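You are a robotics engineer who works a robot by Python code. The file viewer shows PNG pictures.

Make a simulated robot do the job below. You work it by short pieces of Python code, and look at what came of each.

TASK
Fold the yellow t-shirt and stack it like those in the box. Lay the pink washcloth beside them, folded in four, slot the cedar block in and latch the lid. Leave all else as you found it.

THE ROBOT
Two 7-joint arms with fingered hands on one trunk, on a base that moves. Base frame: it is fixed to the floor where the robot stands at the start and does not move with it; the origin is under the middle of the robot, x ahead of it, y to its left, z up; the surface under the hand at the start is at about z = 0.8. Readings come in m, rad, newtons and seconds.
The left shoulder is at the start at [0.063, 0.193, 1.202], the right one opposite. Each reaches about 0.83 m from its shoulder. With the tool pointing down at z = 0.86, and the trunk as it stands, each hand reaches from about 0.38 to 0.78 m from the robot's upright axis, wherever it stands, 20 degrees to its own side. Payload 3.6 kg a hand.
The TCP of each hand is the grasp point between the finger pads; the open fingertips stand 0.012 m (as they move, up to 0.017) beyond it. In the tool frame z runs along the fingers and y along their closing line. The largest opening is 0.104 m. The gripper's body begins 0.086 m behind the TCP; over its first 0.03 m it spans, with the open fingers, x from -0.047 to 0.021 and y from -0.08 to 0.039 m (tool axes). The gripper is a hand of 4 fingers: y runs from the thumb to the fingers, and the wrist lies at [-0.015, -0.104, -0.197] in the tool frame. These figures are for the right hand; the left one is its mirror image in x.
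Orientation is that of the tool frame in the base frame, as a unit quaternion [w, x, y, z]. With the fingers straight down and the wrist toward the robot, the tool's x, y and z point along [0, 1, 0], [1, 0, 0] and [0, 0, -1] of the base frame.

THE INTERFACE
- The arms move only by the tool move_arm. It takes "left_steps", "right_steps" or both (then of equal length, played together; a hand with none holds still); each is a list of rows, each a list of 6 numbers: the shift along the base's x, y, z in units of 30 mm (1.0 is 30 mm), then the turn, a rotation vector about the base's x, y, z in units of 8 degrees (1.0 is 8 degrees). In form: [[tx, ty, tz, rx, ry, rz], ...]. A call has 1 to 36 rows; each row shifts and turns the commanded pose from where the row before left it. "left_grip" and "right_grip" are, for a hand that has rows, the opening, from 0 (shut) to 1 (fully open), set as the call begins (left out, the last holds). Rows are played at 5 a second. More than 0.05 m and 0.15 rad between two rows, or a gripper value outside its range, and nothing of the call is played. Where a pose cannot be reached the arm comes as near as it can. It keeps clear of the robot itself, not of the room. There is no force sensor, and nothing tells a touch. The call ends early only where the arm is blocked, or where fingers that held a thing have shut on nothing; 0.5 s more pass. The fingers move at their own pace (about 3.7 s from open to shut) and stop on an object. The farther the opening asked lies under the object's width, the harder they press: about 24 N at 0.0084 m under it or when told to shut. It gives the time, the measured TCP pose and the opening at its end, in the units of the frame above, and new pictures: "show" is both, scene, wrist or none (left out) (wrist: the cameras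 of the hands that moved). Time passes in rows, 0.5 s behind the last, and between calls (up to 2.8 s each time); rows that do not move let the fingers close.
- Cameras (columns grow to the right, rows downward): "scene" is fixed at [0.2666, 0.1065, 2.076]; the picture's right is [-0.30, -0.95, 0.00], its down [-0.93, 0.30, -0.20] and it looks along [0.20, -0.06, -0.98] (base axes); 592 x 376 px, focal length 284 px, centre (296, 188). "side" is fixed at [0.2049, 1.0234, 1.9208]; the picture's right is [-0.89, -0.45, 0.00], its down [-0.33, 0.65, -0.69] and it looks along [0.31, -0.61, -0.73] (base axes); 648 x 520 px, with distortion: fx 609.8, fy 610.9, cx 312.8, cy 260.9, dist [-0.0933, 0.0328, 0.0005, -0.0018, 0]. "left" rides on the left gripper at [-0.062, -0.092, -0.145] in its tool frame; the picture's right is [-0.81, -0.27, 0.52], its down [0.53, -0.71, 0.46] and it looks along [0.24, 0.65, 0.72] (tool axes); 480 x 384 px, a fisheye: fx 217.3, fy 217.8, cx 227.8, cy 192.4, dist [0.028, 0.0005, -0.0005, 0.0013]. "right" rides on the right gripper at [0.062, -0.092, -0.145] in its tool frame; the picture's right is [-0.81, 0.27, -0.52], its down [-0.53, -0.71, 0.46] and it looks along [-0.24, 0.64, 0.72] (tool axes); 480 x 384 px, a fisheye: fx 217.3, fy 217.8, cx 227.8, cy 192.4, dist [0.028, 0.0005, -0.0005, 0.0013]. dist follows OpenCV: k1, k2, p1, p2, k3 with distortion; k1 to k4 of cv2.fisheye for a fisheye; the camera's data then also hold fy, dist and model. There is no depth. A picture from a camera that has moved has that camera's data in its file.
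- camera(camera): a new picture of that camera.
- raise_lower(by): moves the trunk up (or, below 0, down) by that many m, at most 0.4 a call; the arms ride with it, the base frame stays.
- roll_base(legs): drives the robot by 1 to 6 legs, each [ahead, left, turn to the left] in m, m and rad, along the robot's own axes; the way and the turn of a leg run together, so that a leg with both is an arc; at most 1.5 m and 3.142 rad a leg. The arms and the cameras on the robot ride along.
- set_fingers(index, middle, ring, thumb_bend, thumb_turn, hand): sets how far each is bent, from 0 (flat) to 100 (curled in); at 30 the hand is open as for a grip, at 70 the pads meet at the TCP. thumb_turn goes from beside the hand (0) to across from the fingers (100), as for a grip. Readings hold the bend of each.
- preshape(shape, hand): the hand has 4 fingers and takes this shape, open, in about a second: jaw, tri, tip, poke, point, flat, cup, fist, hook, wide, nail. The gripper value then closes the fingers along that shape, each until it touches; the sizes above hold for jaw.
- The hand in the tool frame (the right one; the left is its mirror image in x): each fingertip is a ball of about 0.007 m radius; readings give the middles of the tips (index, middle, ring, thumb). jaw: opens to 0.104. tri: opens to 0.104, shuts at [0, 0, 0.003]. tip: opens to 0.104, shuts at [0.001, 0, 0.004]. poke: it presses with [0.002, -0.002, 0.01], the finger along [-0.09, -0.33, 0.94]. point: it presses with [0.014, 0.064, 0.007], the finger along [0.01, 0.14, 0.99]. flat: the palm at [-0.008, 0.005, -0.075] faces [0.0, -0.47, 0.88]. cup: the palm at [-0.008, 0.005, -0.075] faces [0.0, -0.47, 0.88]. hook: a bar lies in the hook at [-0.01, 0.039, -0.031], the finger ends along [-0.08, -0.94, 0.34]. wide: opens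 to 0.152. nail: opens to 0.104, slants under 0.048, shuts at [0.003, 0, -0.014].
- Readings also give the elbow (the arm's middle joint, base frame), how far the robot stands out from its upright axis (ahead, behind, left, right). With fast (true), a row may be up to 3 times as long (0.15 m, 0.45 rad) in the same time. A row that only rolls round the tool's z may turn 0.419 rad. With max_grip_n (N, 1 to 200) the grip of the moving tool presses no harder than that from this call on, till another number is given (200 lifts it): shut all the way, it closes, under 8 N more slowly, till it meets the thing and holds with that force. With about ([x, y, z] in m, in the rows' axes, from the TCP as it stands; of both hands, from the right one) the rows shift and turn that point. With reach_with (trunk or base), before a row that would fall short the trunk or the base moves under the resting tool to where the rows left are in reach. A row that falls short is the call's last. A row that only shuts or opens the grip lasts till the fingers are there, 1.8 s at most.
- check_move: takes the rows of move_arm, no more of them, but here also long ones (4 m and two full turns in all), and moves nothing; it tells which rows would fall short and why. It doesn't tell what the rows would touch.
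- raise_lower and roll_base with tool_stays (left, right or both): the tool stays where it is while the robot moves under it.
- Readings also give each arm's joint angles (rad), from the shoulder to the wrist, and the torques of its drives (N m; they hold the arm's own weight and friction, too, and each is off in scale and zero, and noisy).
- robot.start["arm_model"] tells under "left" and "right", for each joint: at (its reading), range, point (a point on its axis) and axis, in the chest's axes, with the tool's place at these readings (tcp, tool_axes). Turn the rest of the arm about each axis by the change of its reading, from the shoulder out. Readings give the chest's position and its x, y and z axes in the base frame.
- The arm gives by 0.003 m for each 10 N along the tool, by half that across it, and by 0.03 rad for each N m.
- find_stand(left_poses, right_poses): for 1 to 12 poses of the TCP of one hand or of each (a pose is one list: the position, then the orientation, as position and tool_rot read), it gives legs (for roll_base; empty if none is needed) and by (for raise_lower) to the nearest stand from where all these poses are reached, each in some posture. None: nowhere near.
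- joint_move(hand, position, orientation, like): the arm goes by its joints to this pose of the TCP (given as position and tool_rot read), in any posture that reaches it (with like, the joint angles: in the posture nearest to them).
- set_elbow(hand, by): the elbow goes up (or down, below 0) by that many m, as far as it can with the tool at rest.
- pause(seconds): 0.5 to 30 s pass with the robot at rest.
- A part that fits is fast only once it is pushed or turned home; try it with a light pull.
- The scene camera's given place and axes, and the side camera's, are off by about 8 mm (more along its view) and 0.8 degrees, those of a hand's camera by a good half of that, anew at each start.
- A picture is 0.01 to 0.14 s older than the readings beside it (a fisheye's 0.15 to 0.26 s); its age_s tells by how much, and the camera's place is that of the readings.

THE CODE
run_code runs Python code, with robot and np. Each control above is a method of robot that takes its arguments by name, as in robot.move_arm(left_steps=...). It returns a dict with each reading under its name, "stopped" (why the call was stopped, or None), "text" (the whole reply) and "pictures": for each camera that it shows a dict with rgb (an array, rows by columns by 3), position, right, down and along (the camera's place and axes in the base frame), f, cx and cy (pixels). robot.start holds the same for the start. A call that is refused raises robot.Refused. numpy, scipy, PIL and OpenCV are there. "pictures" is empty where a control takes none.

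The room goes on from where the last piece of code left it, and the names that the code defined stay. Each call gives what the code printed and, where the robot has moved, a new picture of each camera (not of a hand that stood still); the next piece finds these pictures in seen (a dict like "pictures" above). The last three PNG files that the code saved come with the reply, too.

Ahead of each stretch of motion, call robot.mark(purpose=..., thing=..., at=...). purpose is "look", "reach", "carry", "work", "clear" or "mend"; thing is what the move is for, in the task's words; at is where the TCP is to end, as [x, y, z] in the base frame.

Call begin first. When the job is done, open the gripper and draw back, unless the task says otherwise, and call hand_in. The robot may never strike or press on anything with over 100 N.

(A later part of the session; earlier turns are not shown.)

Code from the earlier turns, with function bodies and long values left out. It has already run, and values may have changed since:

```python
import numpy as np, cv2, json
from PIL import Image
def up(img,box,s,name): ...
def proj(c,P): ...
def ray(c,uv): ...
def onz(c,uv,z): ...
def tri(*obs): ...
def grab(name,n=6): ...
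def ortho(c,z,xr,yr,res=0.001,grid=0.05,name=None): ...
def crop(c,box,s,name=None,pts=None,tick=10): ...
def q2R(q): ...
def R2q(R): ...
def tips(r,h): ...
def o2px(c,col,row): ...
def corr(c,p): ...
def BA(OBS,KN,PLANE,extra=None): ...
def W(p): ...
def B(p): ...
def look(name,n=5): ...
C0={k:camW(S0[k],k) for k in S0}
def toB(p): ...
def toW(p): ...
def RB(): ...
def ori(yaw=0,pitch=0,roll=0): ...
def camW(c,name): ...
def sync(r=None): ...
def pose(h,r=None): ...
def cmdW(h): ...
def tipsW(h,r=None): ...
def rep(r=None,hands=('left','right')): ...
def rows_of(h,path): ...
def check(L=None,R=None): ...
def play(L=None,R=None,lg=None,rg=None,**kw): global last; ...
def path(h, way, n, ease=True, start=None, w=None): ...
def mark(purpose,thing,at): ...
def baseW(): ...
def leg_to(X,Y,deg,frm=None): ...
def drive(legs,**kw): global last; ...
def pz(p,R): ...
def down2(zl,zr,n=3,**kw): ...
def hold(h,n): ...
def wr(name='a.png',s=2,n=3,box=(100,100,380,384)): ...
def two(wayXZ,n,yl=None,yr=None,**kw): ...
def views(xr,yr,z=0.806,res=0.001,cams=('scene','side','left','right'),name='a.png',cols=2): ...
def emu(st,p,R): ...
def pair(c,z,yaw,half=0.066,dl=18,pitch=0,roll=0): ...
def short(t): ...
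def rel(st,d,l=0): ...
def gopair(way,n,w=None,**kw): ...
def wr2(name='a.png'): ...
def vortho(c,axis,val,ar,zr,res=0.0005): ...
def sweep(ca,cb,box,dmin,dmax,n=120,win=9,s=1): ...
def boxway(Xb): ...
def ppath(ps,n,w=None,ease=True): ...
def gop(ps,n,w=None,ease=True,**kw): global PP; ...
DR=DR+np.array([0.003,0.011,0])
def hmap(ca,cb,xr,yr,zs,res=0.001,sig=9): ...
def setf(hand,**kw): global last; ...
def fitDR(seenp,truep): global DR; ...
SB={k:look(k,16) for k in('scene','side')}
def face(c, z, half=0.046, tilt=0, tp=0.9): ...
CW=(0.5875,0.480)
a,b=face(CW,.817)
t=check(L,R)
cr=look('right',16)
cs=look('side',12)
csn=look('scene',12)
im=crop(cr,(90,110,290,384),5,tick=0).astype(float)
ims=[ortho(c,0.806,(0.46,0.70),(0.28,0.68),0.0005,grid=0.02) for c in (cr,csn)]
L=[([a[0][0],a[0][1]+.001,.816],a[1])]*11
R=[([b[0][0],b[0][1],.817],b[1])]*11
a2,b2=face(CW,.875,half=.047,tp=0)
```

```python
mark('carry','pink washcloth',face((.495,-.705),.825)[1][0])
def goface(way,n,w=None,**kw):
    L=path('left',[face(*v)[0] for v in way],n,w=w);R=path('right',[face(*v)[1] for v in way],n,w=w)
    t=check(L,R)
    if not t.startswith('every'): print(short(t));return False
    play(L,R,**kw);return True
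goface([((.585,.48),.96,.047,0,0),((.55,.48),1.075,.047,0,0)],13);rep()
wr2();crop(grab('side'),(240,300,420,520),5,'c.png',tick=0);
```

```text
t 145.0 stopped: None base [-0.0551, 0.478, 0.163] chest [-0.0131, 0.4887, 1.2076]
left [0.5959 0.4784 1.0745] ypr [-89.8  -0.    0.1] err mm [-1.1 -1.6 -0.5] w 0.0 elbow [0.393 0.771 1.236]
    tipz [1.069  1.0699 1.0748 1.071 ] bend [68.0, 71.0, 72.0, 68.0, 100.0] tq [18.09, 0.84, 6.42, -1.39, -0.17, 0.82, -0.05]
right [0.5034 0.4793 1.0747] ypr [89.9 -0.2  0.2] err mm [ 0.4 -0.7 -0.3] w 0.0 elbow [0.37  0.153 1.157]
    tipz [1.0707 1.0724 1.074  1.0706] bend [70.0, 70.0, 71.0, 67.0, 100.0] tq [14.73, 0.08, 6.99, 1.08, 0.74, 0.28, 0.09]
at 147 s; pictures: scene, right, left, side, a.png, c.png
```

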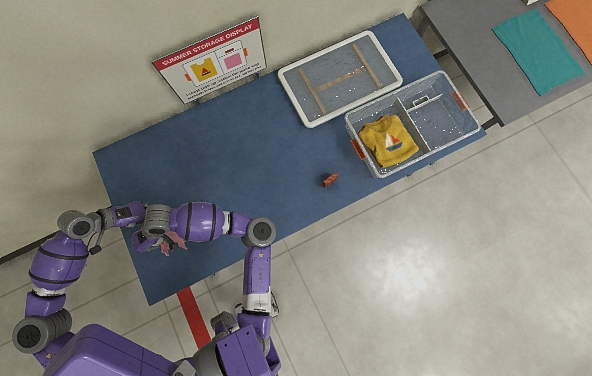

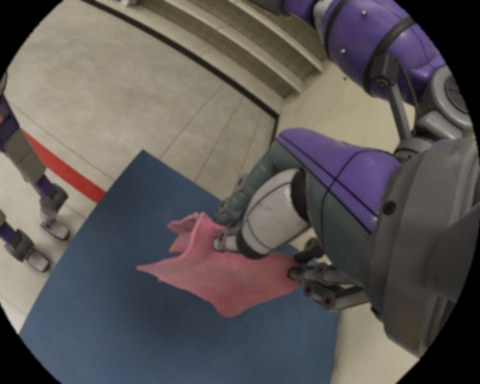

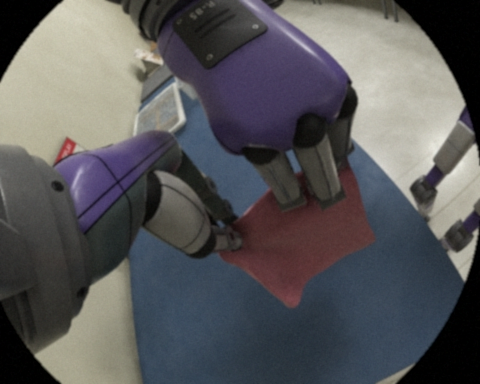

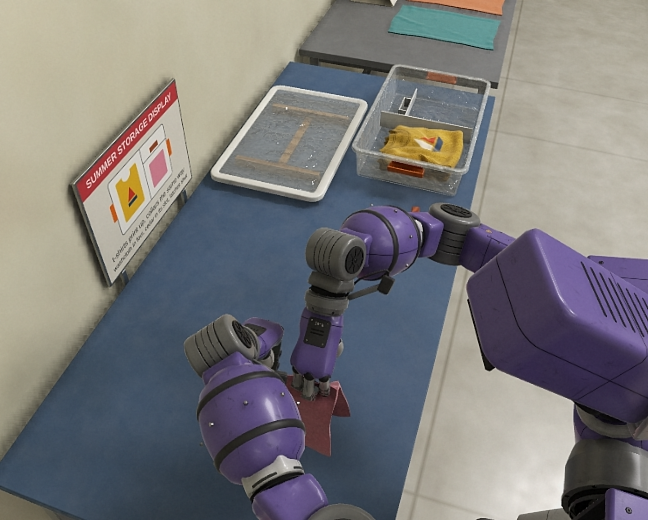

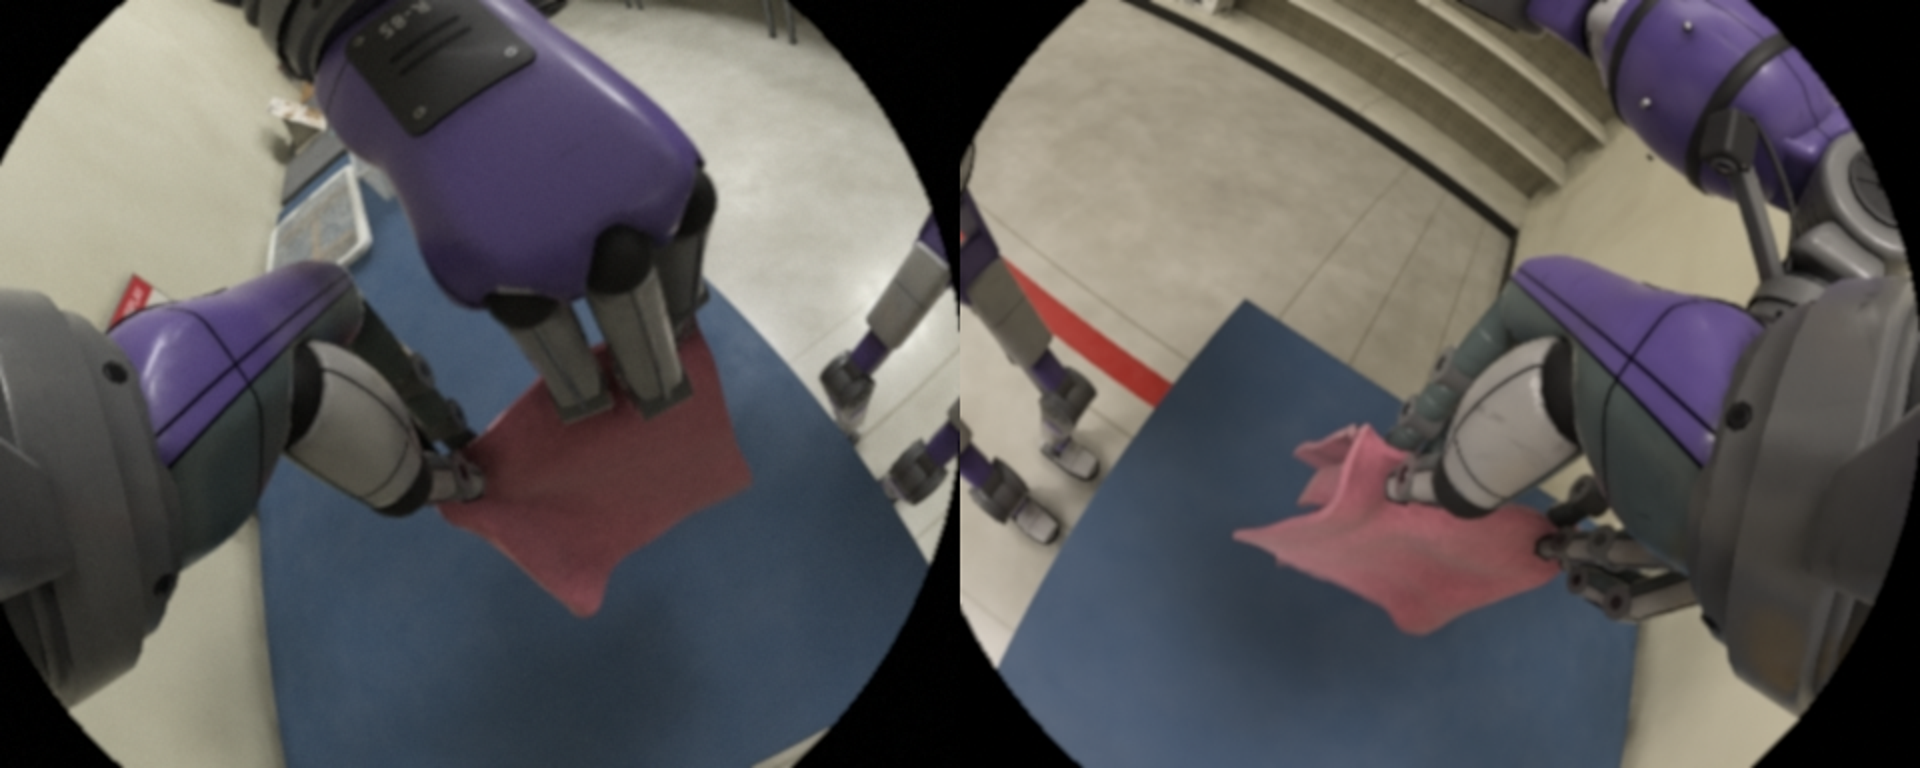

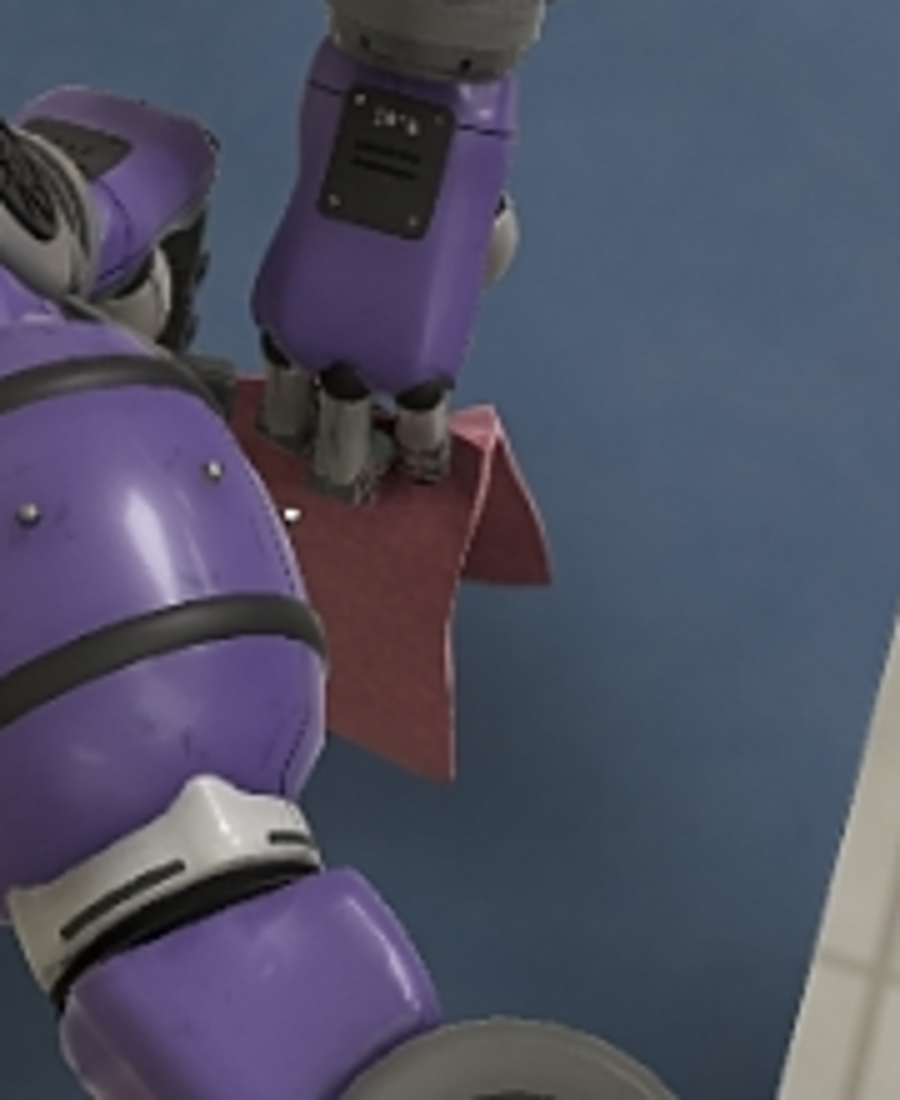

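```python
cl=look('left');cs=look('side');cr=look('right')
print(tri((cl,(376,241)),(cs,(330.6,456))),tri((cr,(138,268)),(cs,(350,417))),tri((cr,(167,226)),(cs,(330.6,456))))
print(onz(cl,(294,307),0.945),onz(cr,(228,316),0.945),onz(cr,(169,252),0.945))
bw=baseW();print(np.array(bw))
stC=(-0.02,-0.79,0)
drive([leg_to(*stC)]);rep()
views((0.30,0.76),(-0.98,-0.50),z=0.905,res=0.0007,name='b.png')
```

```text
(array([0.4735, 0.5237, 0.9361]), [0.001, 0.001]) (array([0.4623, 0.4453, 0.9417]), [0.0006, 0.0006]) (array([0.473 , 0.522 , 0.9304]), [0.0018, 0.0018])
[0.5991 0.5461 0.945 ] [0.5984 0.4374 0.945 ] [0.4878 0.4834 0.945 ]
[0.0341 0.4882 0.0049]
stopped None baseW [-0.0226 -0.8029  0.0039]
t 158.3 stopped: None base [0.0922, -0.8059, 0.162] chest [0.1365, -0.7984, 1.2076]
left [ 0.5414 -0.8162  1.0753] ypr [-89.9  -0.    0.1] err mm [0. 0. 0.] w 0.0 elbow [ 0.339 -0.523  1.237]
    tipz [1.0698 1.0707 1.0756 1.0718] bend [68.0, 71.0, 72.0, 68.0, 100.0] tq [17.75, 0.77, 6.28, -1.8, -0.25, 0.82, -0.12]
right [ 0.4484 -0.8156  1.0751] ypr [89.9 -0.4  0.1] err mm [0. 0. 0.] w 0.0 elbow [ 0.315 -1.141  1.157]
    tipz [1.0711 1.0728 1.0745 1.071 ] bend [70.0, 70.0, 71.0, 67.0, 100.0] tq [15.01, 0.24, 6.88, 1.38, 0.85, 0.27, 0.12]
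at 160 s; pictures: scene, right, left, side, b.png
```

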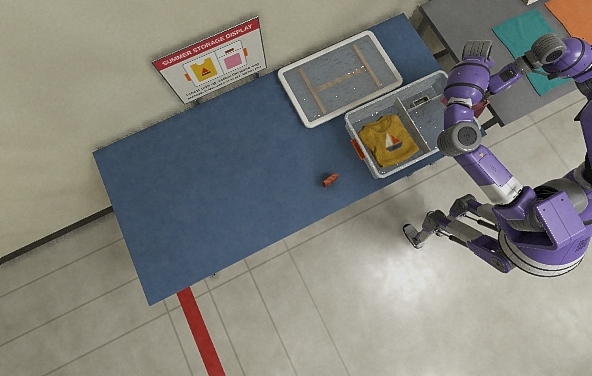

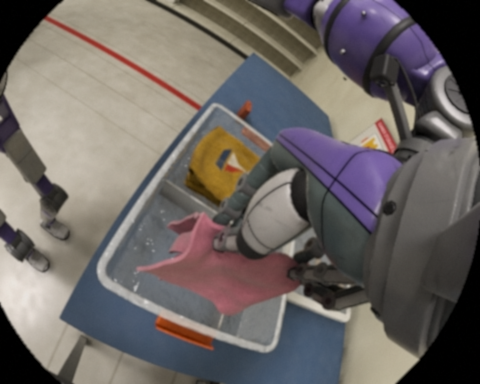

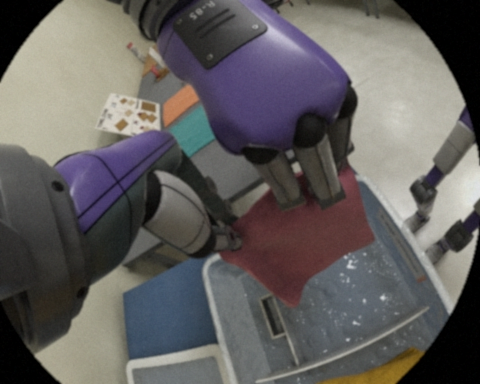

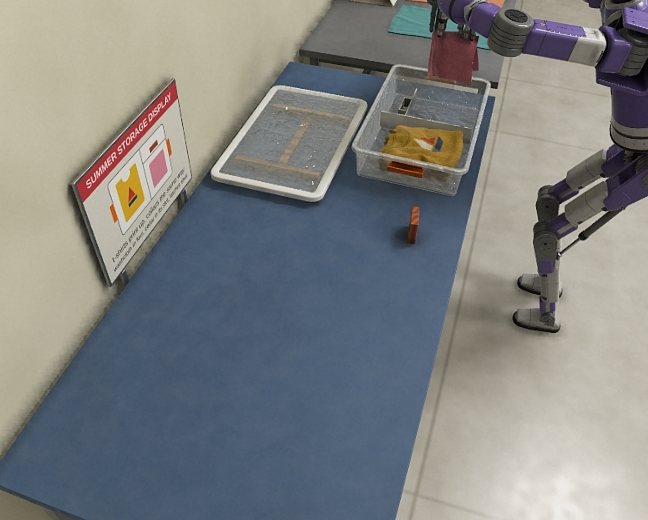

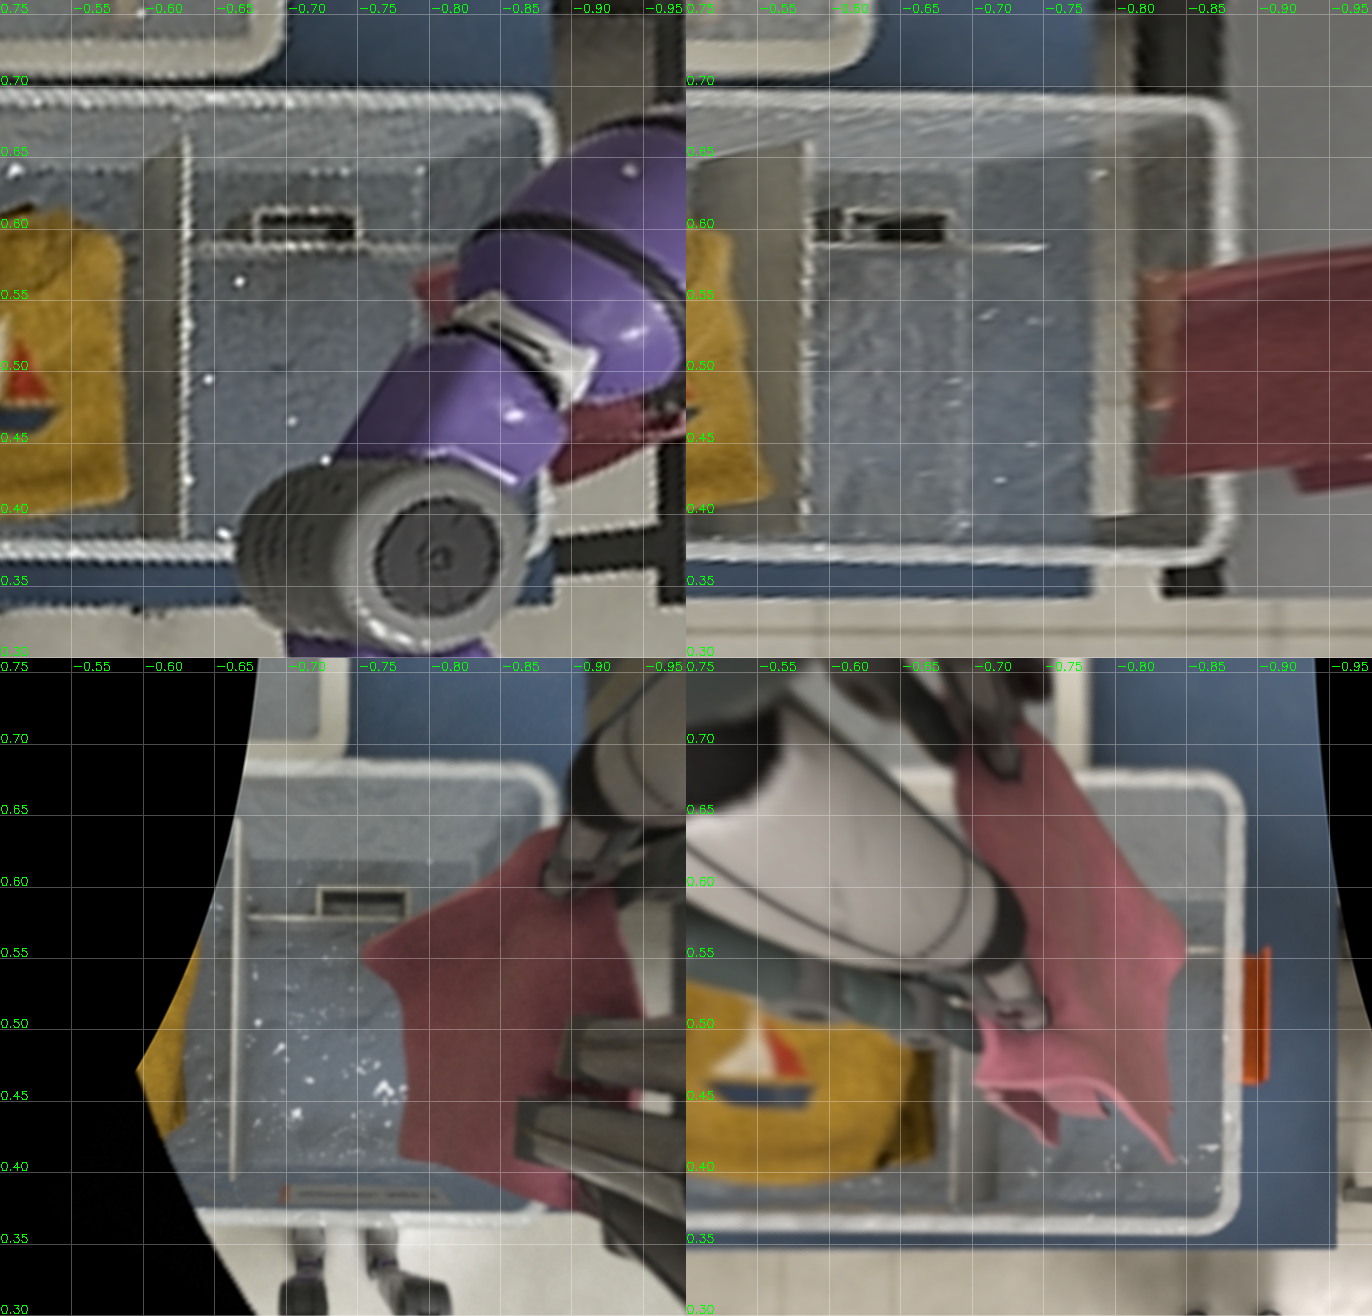

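```python
DR=DR+np.array([-0.008,0,0])
XW=0.499
# tilt>0 about X turns the tool's z toward +Y; the cloth is to trail toward -Y
way=[((XW,-.93),1.075,.047,-8,0),((XW,-.972),1.05,.047,-12,0),((XW,-.965),1.005,.047,-14,0),((XW,-.865),.958,.047,-14,0),((XW,-.775),.888,.047,-10,0),((XW,-.74),.856,.047,-4,0)]
mark('carry','pink washcloth',face((XW,-.705),.825)[1][0])
goface(way,30,w=[4,2.2,2.2,4.5,4.5,2.5]);rep()
wr2();crop(grab('side'),(350,30,510,190),6,'c.png',tick=0);
```

```text
t 166.4 stopped: None base [0.0921, -0.8059, 0.162] chest [0.1365, -0.7977, 1.2076]
left [ 0.5456 -0.7397  0.8557] ypr [-90.   -4.   -0.2] err mm [-0.4  0.3 -0.3] w 0.0 elbow [ 0.318 -0.478  1.113]
    tipz [0.8513 0.8514 0.8558 0.8514] bend [68.0, 70.0, 72.0, 68.0, 100.0] tq [18.08, 0.98, 6.13, -0.29, -0.09, 0.69, -0.06]
right [ 0.4525 -0.7403  0.8556] ypr [90.   4.3 -0. ] err mm [ 0.5 -0.3 -0.4] w 0.0 elbow [ 0.314 -1.075  1.053]
    tipz [0.8514 0.8518 0.8549 0.8525] bend [70.0, 70.0, 71.0, 67.0, 100.0] tq [14.05, -0.45, 6.51, 3.29, 0.76, 0.22, 0.03]
at 166 s; pictures: scene, right, left, side, a.png, c.png
```

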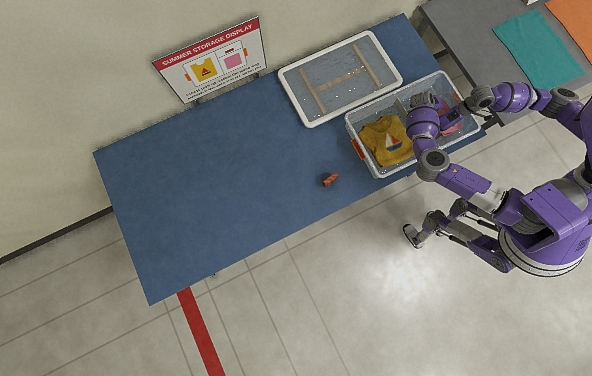

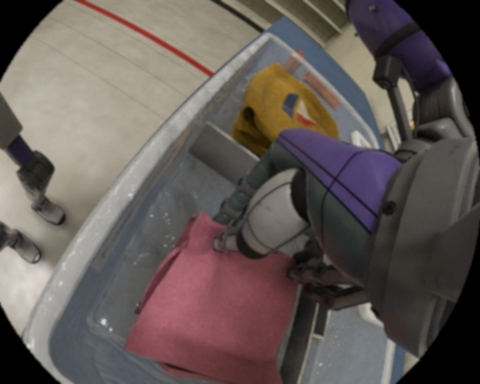

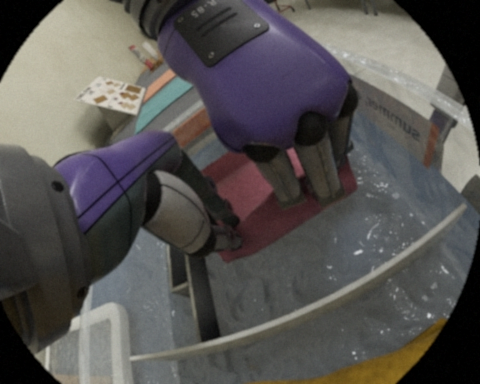

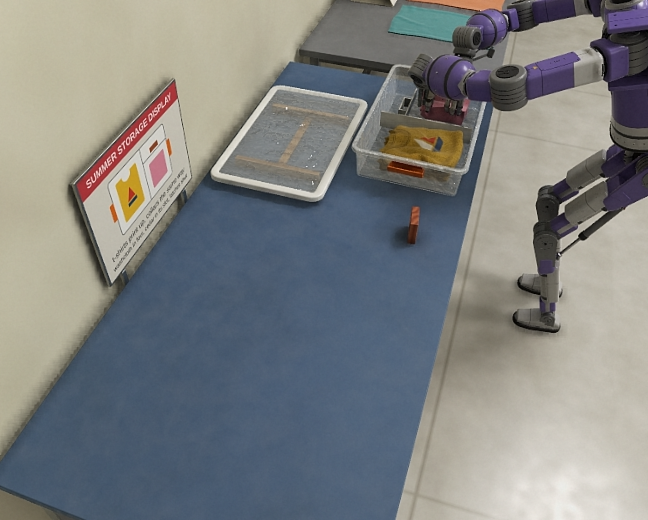

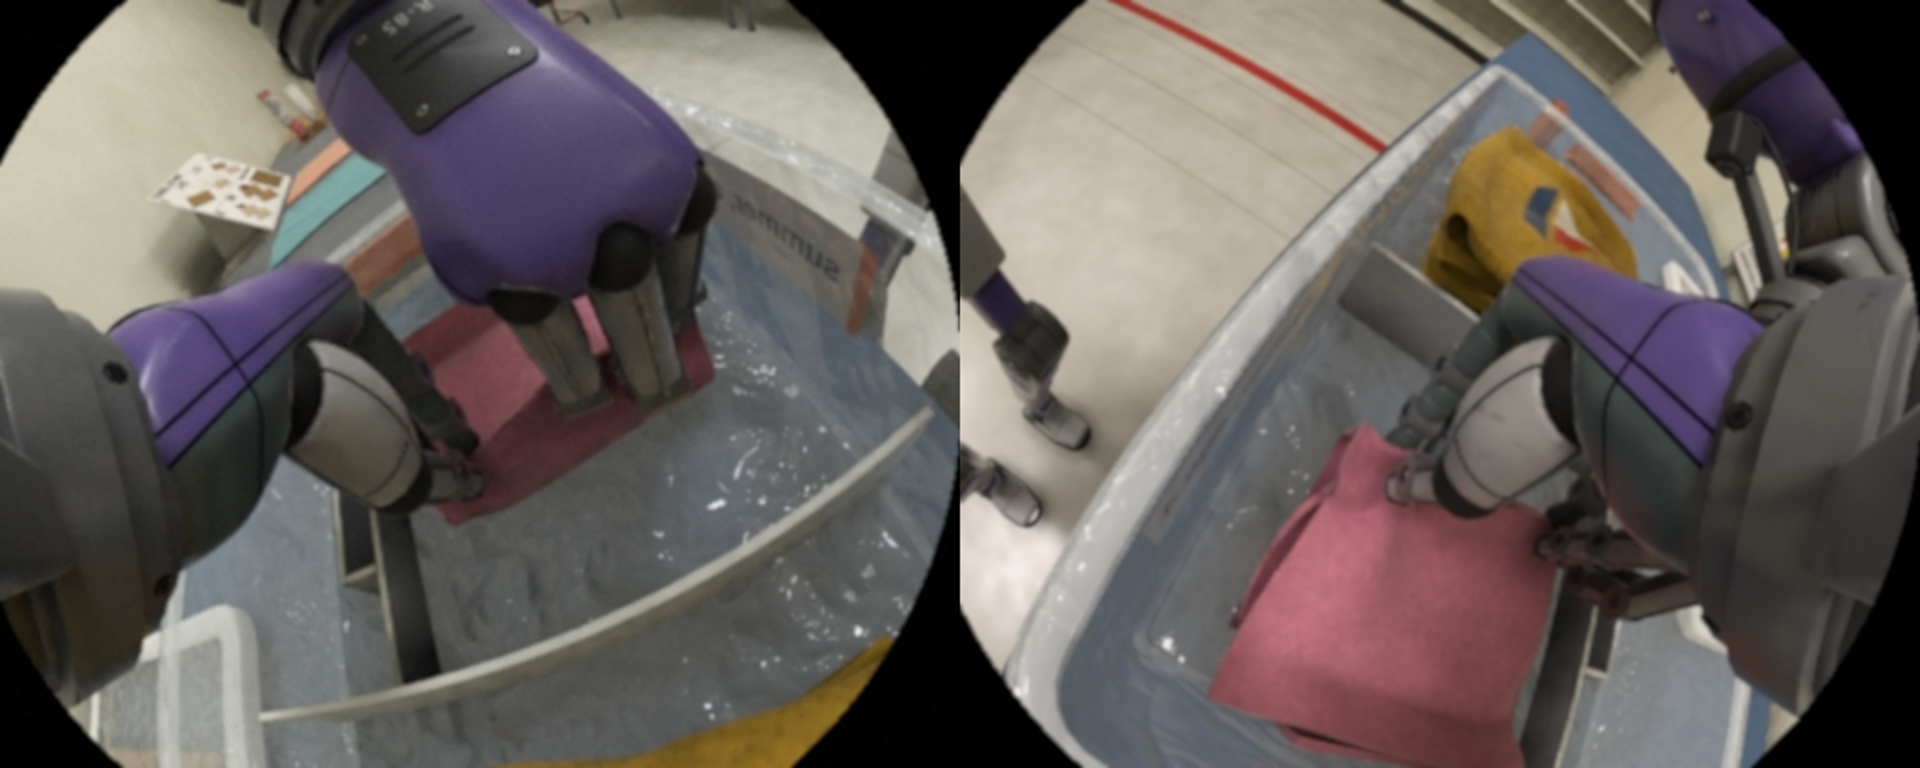

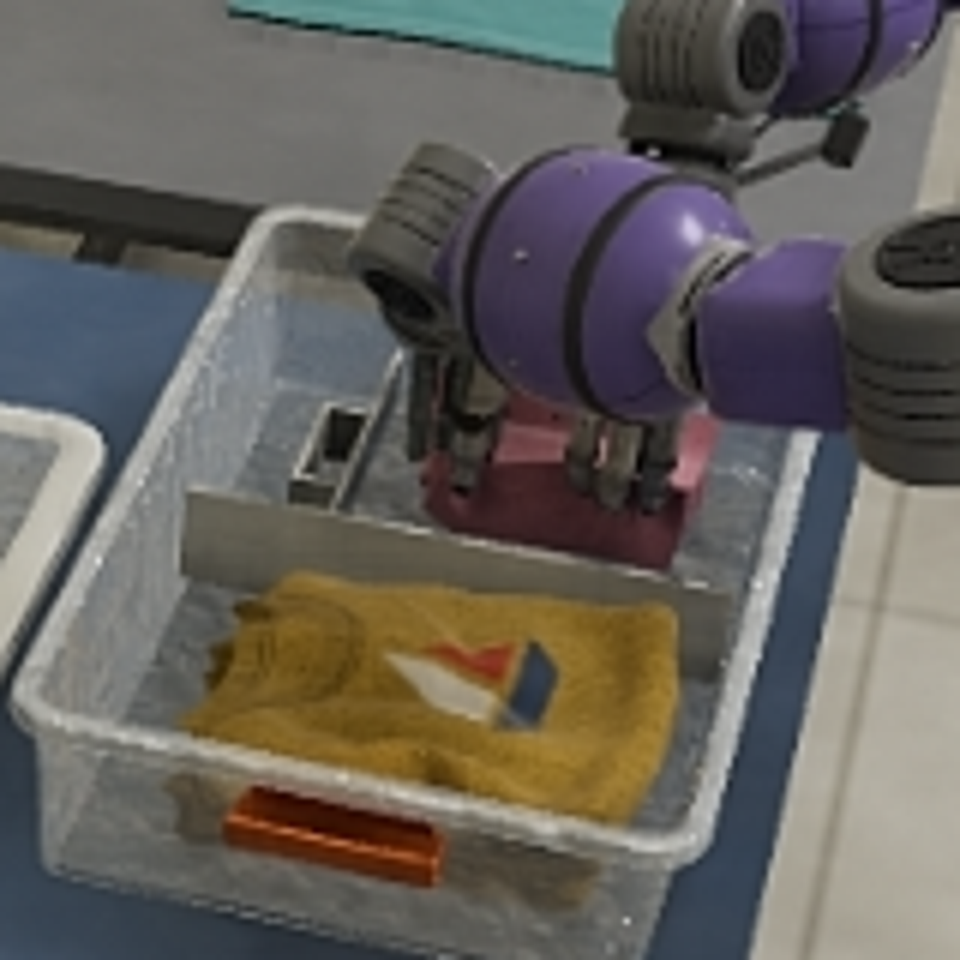

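```python
goface([((XW-.003,-.722),.843,.047,-2,0),((XW-.004,-.706),.833,.047,0,0)],7);rep()
wr2();crop(grab('side'),(350,30,510,190),6,'c.png',tick=0)
views((0.36,0.70),(-0.92,-0.60),z=0.82,res=0.0006,name='b.png',cams=('left','right'))
```

```text
t 168.2 stopped: None base [0.0921, -0.8059, 0.162] chest [0.1359, -0.7983, 1.2076]
left [ 0.5408 -0.7062  0.8343] ypr [-90.   -0.2   0.1] err mm [-1.2 -0.2  1.3] w 0.0 elbow [ 0.311 -0.466  1.109]
    tipz [0.8293 0.8301 0.8346 0.8307] bend [68.0, 71.0, 72.0, 68.0, 100.0] tq [16.38, 1.91, 5.22, -0.33, -0.35, 0.55, -0.06]
right [ 0.4486 -0.706   0.8352] ypr [90.   0.3 -0.3] err mm [0.6 0.  2.2] w 0.0 elbow [ 0.31  -1.055  1.036]
    tipz [0.8314 0.8318 0.8348 0.8313] bend [69.0, 70.0, 71.0, 68.0, 100.0] tq [11.8, -1.85, 4.29, 3.1, 0.54, 0.19, 0.12]
at 168 s; pictures: scene, right, left, side, a.png, c.png, b.png
```

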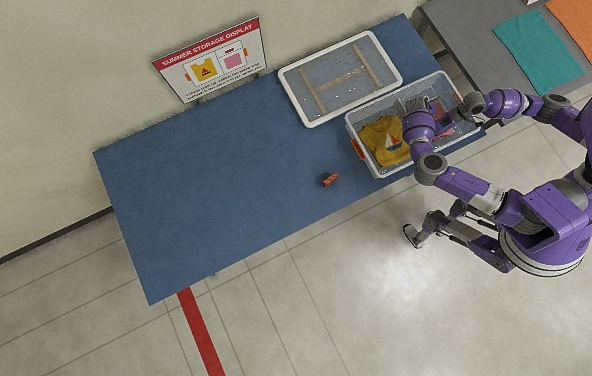

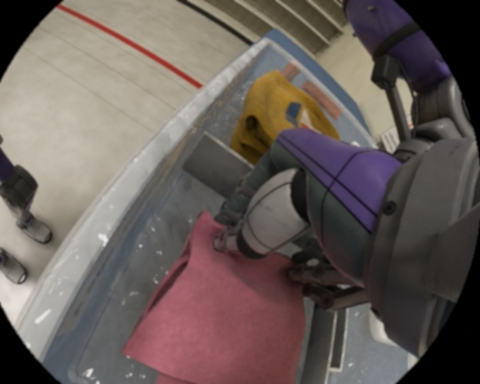

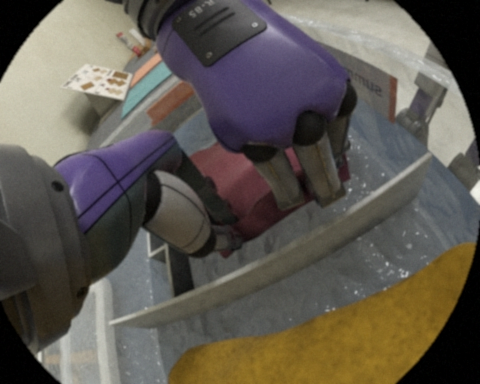

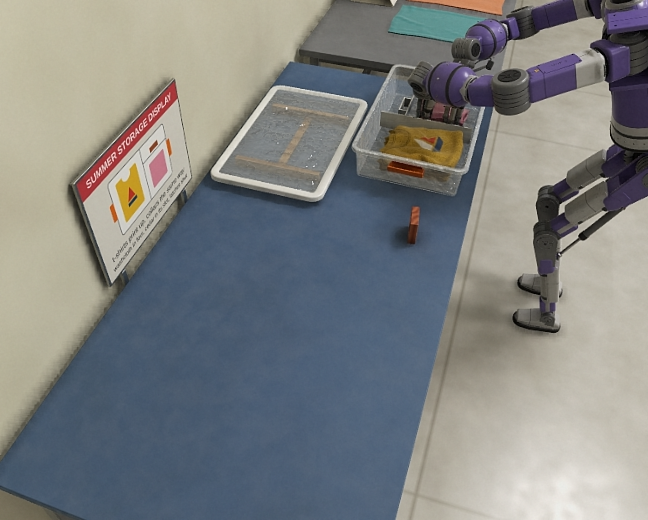

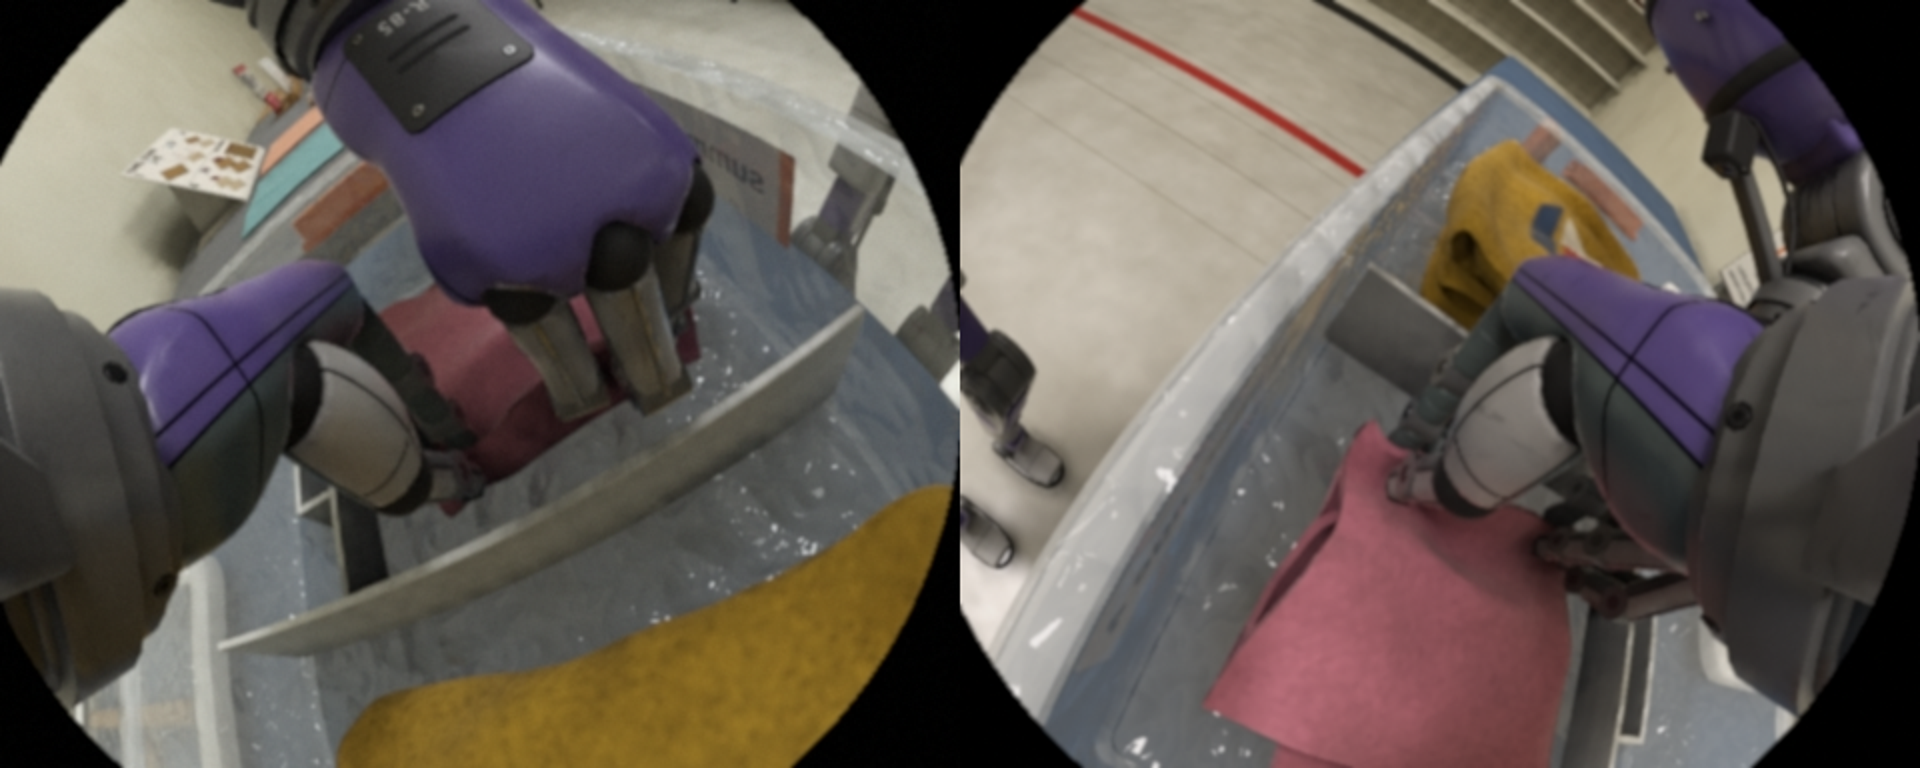

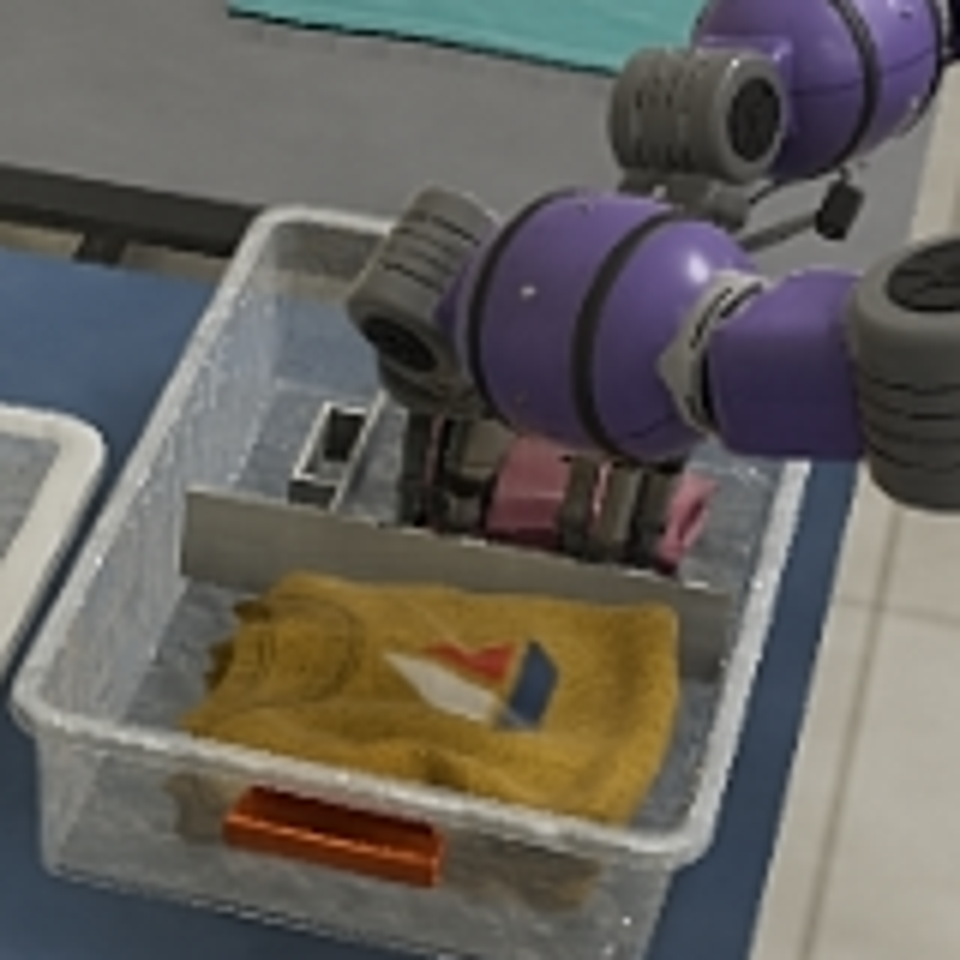

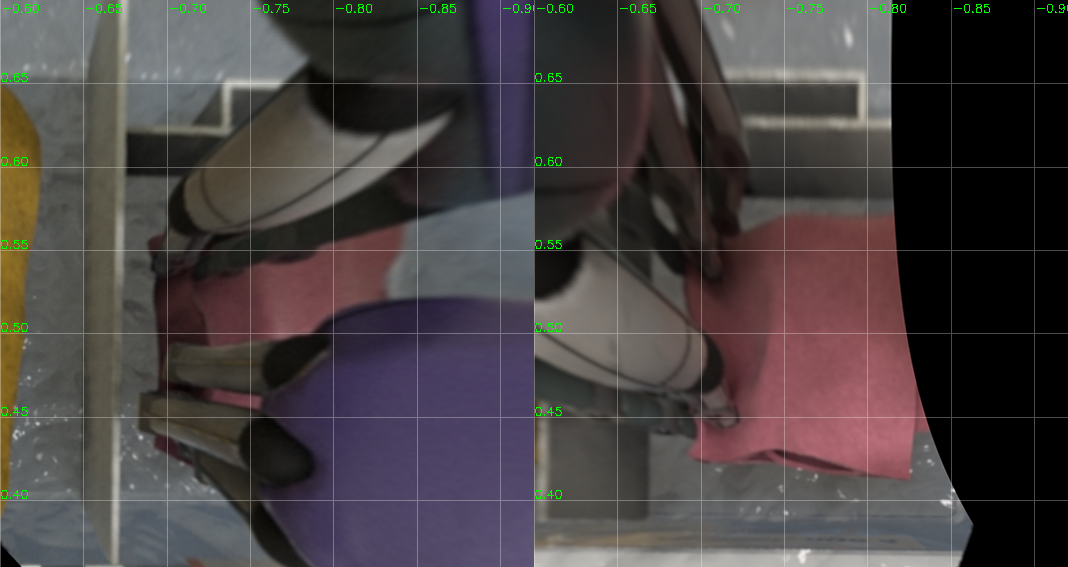

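```python
mark('clear','pink washcloth',face((XW,-.71),.95)[1][0])
goface([((XW-.004,-.707),.841,.047,0,0)],4,lg=.24,rg=.24)
L=path('left',[face((XW-.004,-.707),.885,.047)[0],([.545,-.67,.955],ori(-78)),([.53,-.58,.99],ori(-50))],13)
R=path('right',[face((XW-.004,-.707),.885,.047)[1],([.45,-.745,.955],ori(80)),([.47,-.85,.99],ori(55))],13)
t=check(L,R);print(short(t))
if t.startswith('every'): play(L,R);rep()
wr2()
views((0.36,0.70),(-0.92,-0.60),z=0.82,res=0.0006,name='b.png')
```

```text
every row is in reach
t 172.7 stopped: None base [0.0921, -0.8059, 0.162] chest [0.1366, -0.7978, 1.2072]
left [ 0.5293 -0.5797  0.9901] ypr [-50.    0.2  -0.1] err mm [-0.7  0.3  0.1] w 0.0234 elbow [ 0.222 -0.349  1.201]
    tipz [0.9864 0.9864 0.9905 0.9874] bend [60.0, 60.0, 60.0, 61.0, 100.0] tq [13.14, -0.75, 6.95, -0.89, -0.02, 0.61, 0.03]
right [ 0.4704 -0.8496  0.9898] ypr [55.1 -0.2 -0.1] err mm [ 0.4  0.4 -0.2] w 0.0273 elbow [ 0.281 -1.183  1.105]
    tipz [0.9869 0.9861 0.9896 0.9858] bend [60.0, 61.0, 60.0, 59.0, 100.0] tq [13.59, 2.25, 7.3, 1.46, 0.0, 0.56, -0.04]
at 173 s; pictures: scene, right, left, side, a.png, b.png
```

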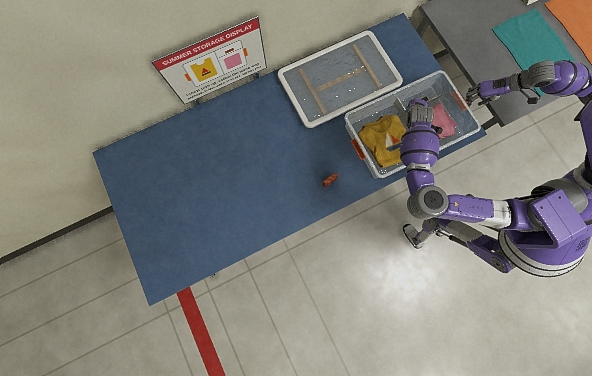

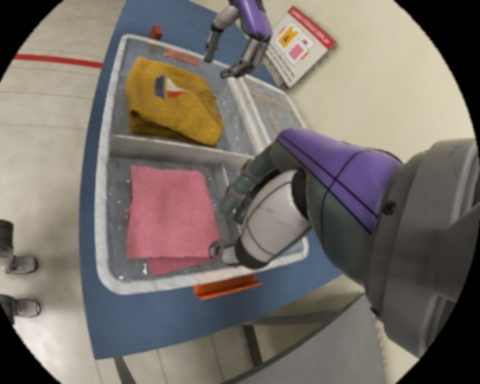

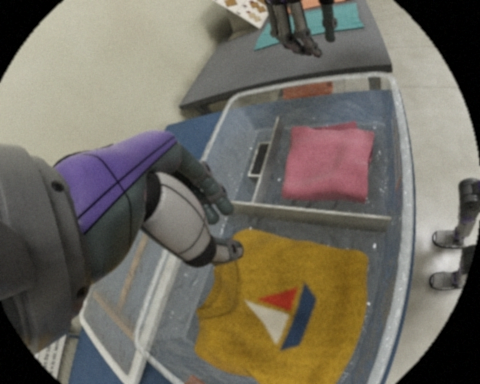

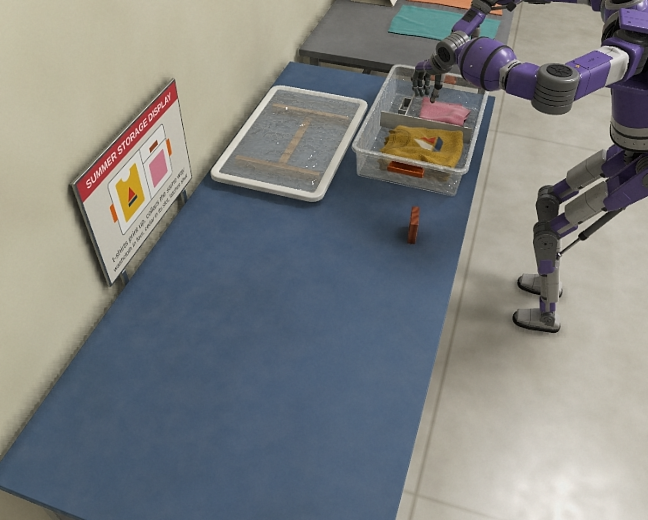

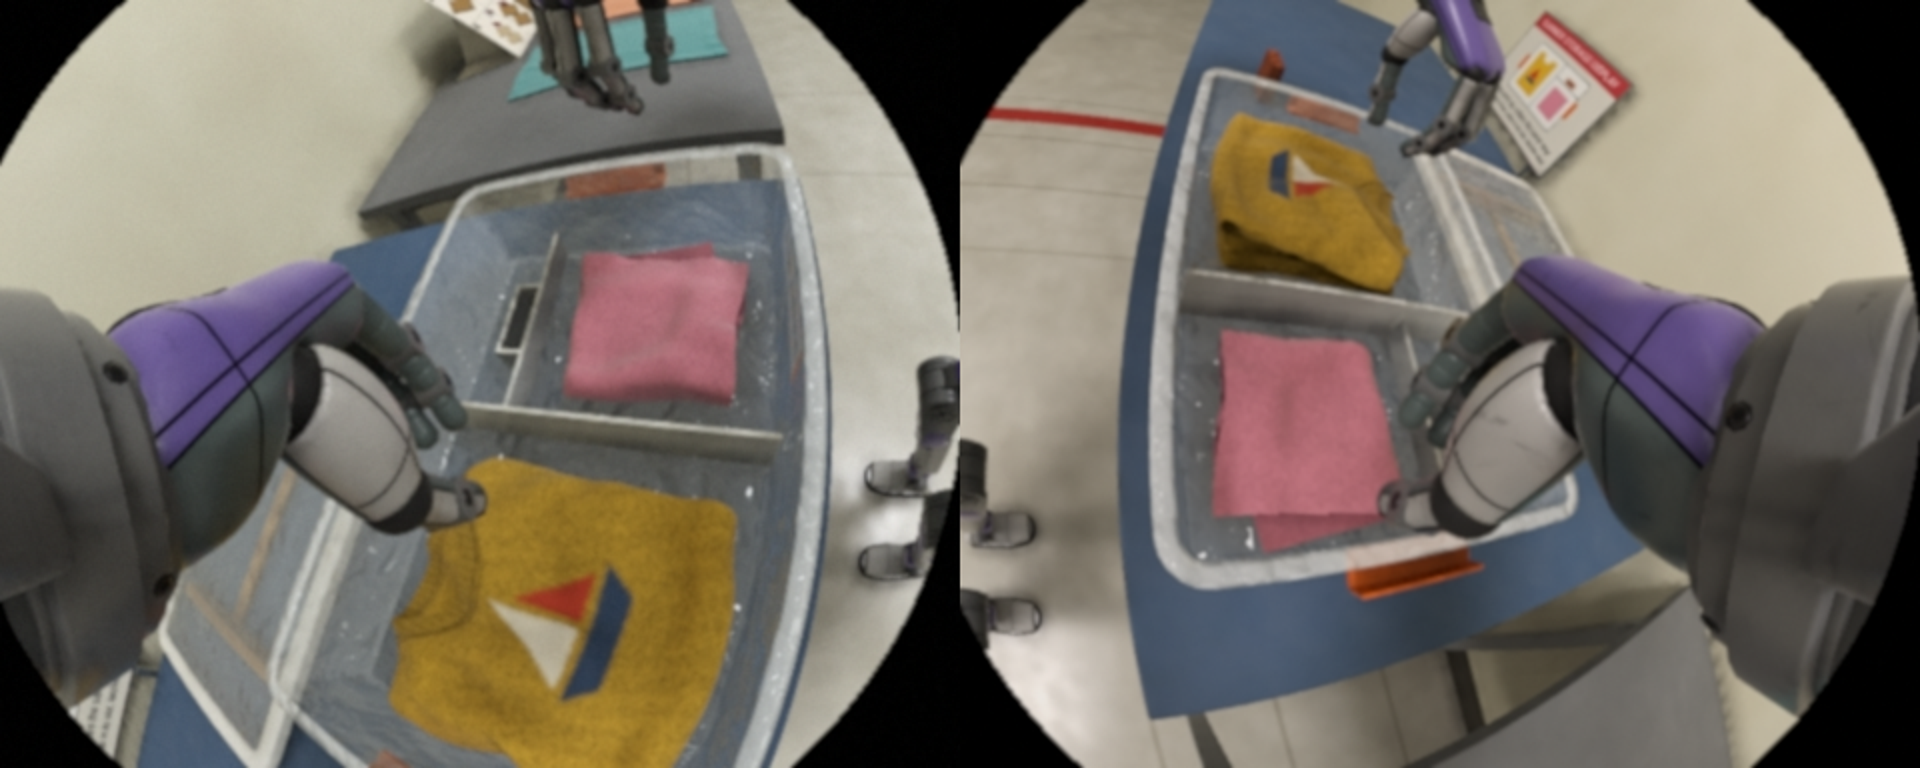

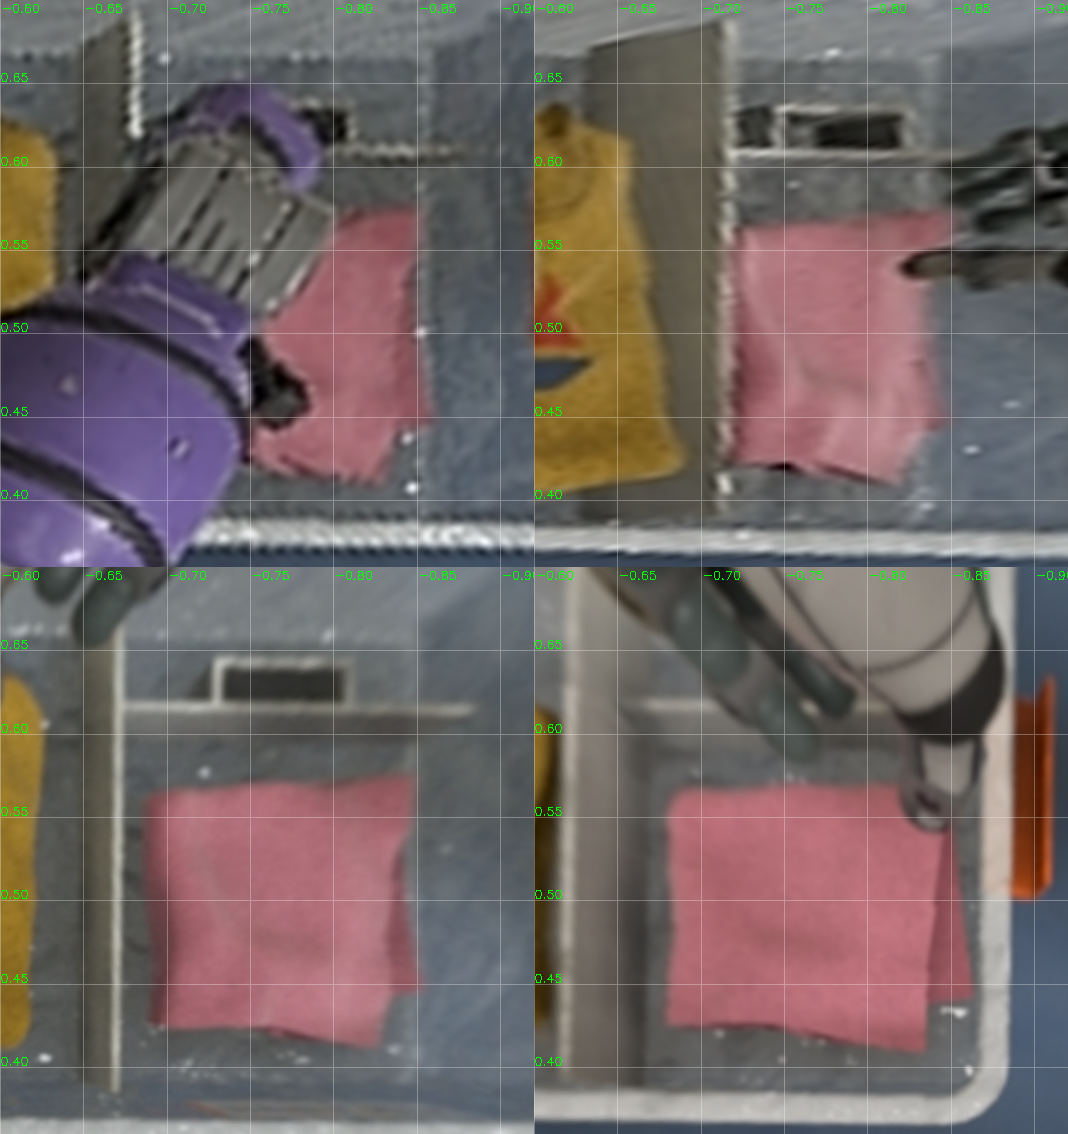

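```python
cl=look('left',10);cr=look('right',10);cs=look('side',12);csn=look('scene',12)
a=crop(cs,(395,195,435,255),14,tick=5);b=crop(csn,(310,162,350,200),14,tick=5);c=crop(C0['right'],(0,108,60,170),12,tick=10)
H=max(x.shape[0] for x in(a,b,c));Image.fromarray(np.hstack([np.pad(x,((0,H-x.shape[0]),(0,0),(0,0))) for x in(a,b,c)])).save('a.png')
ims=[np.hstack([ortho(c,z,(0.44,0.52),(-0.26,-0.13),0.0003,grid=0.01) for c in(csn,cs,C0['right'])]) for z in(0.803,0.865,0.875)]
Image.fromarray(np.vstack(ims)).save('b.png')
ims=[np.hstack([ortho(c,z,(0.58,0.66),(-0.83,-0.69),0.0003,grid=0.01) for c in(SB['scene'],SB['side'],cl)]) for z in(0.83,0.835,0.84)]
Image.fromarray(np.vstack(ims)).save('c.png')
```

```text
at 173 s; pictures: a.png, b.png, c.png
```

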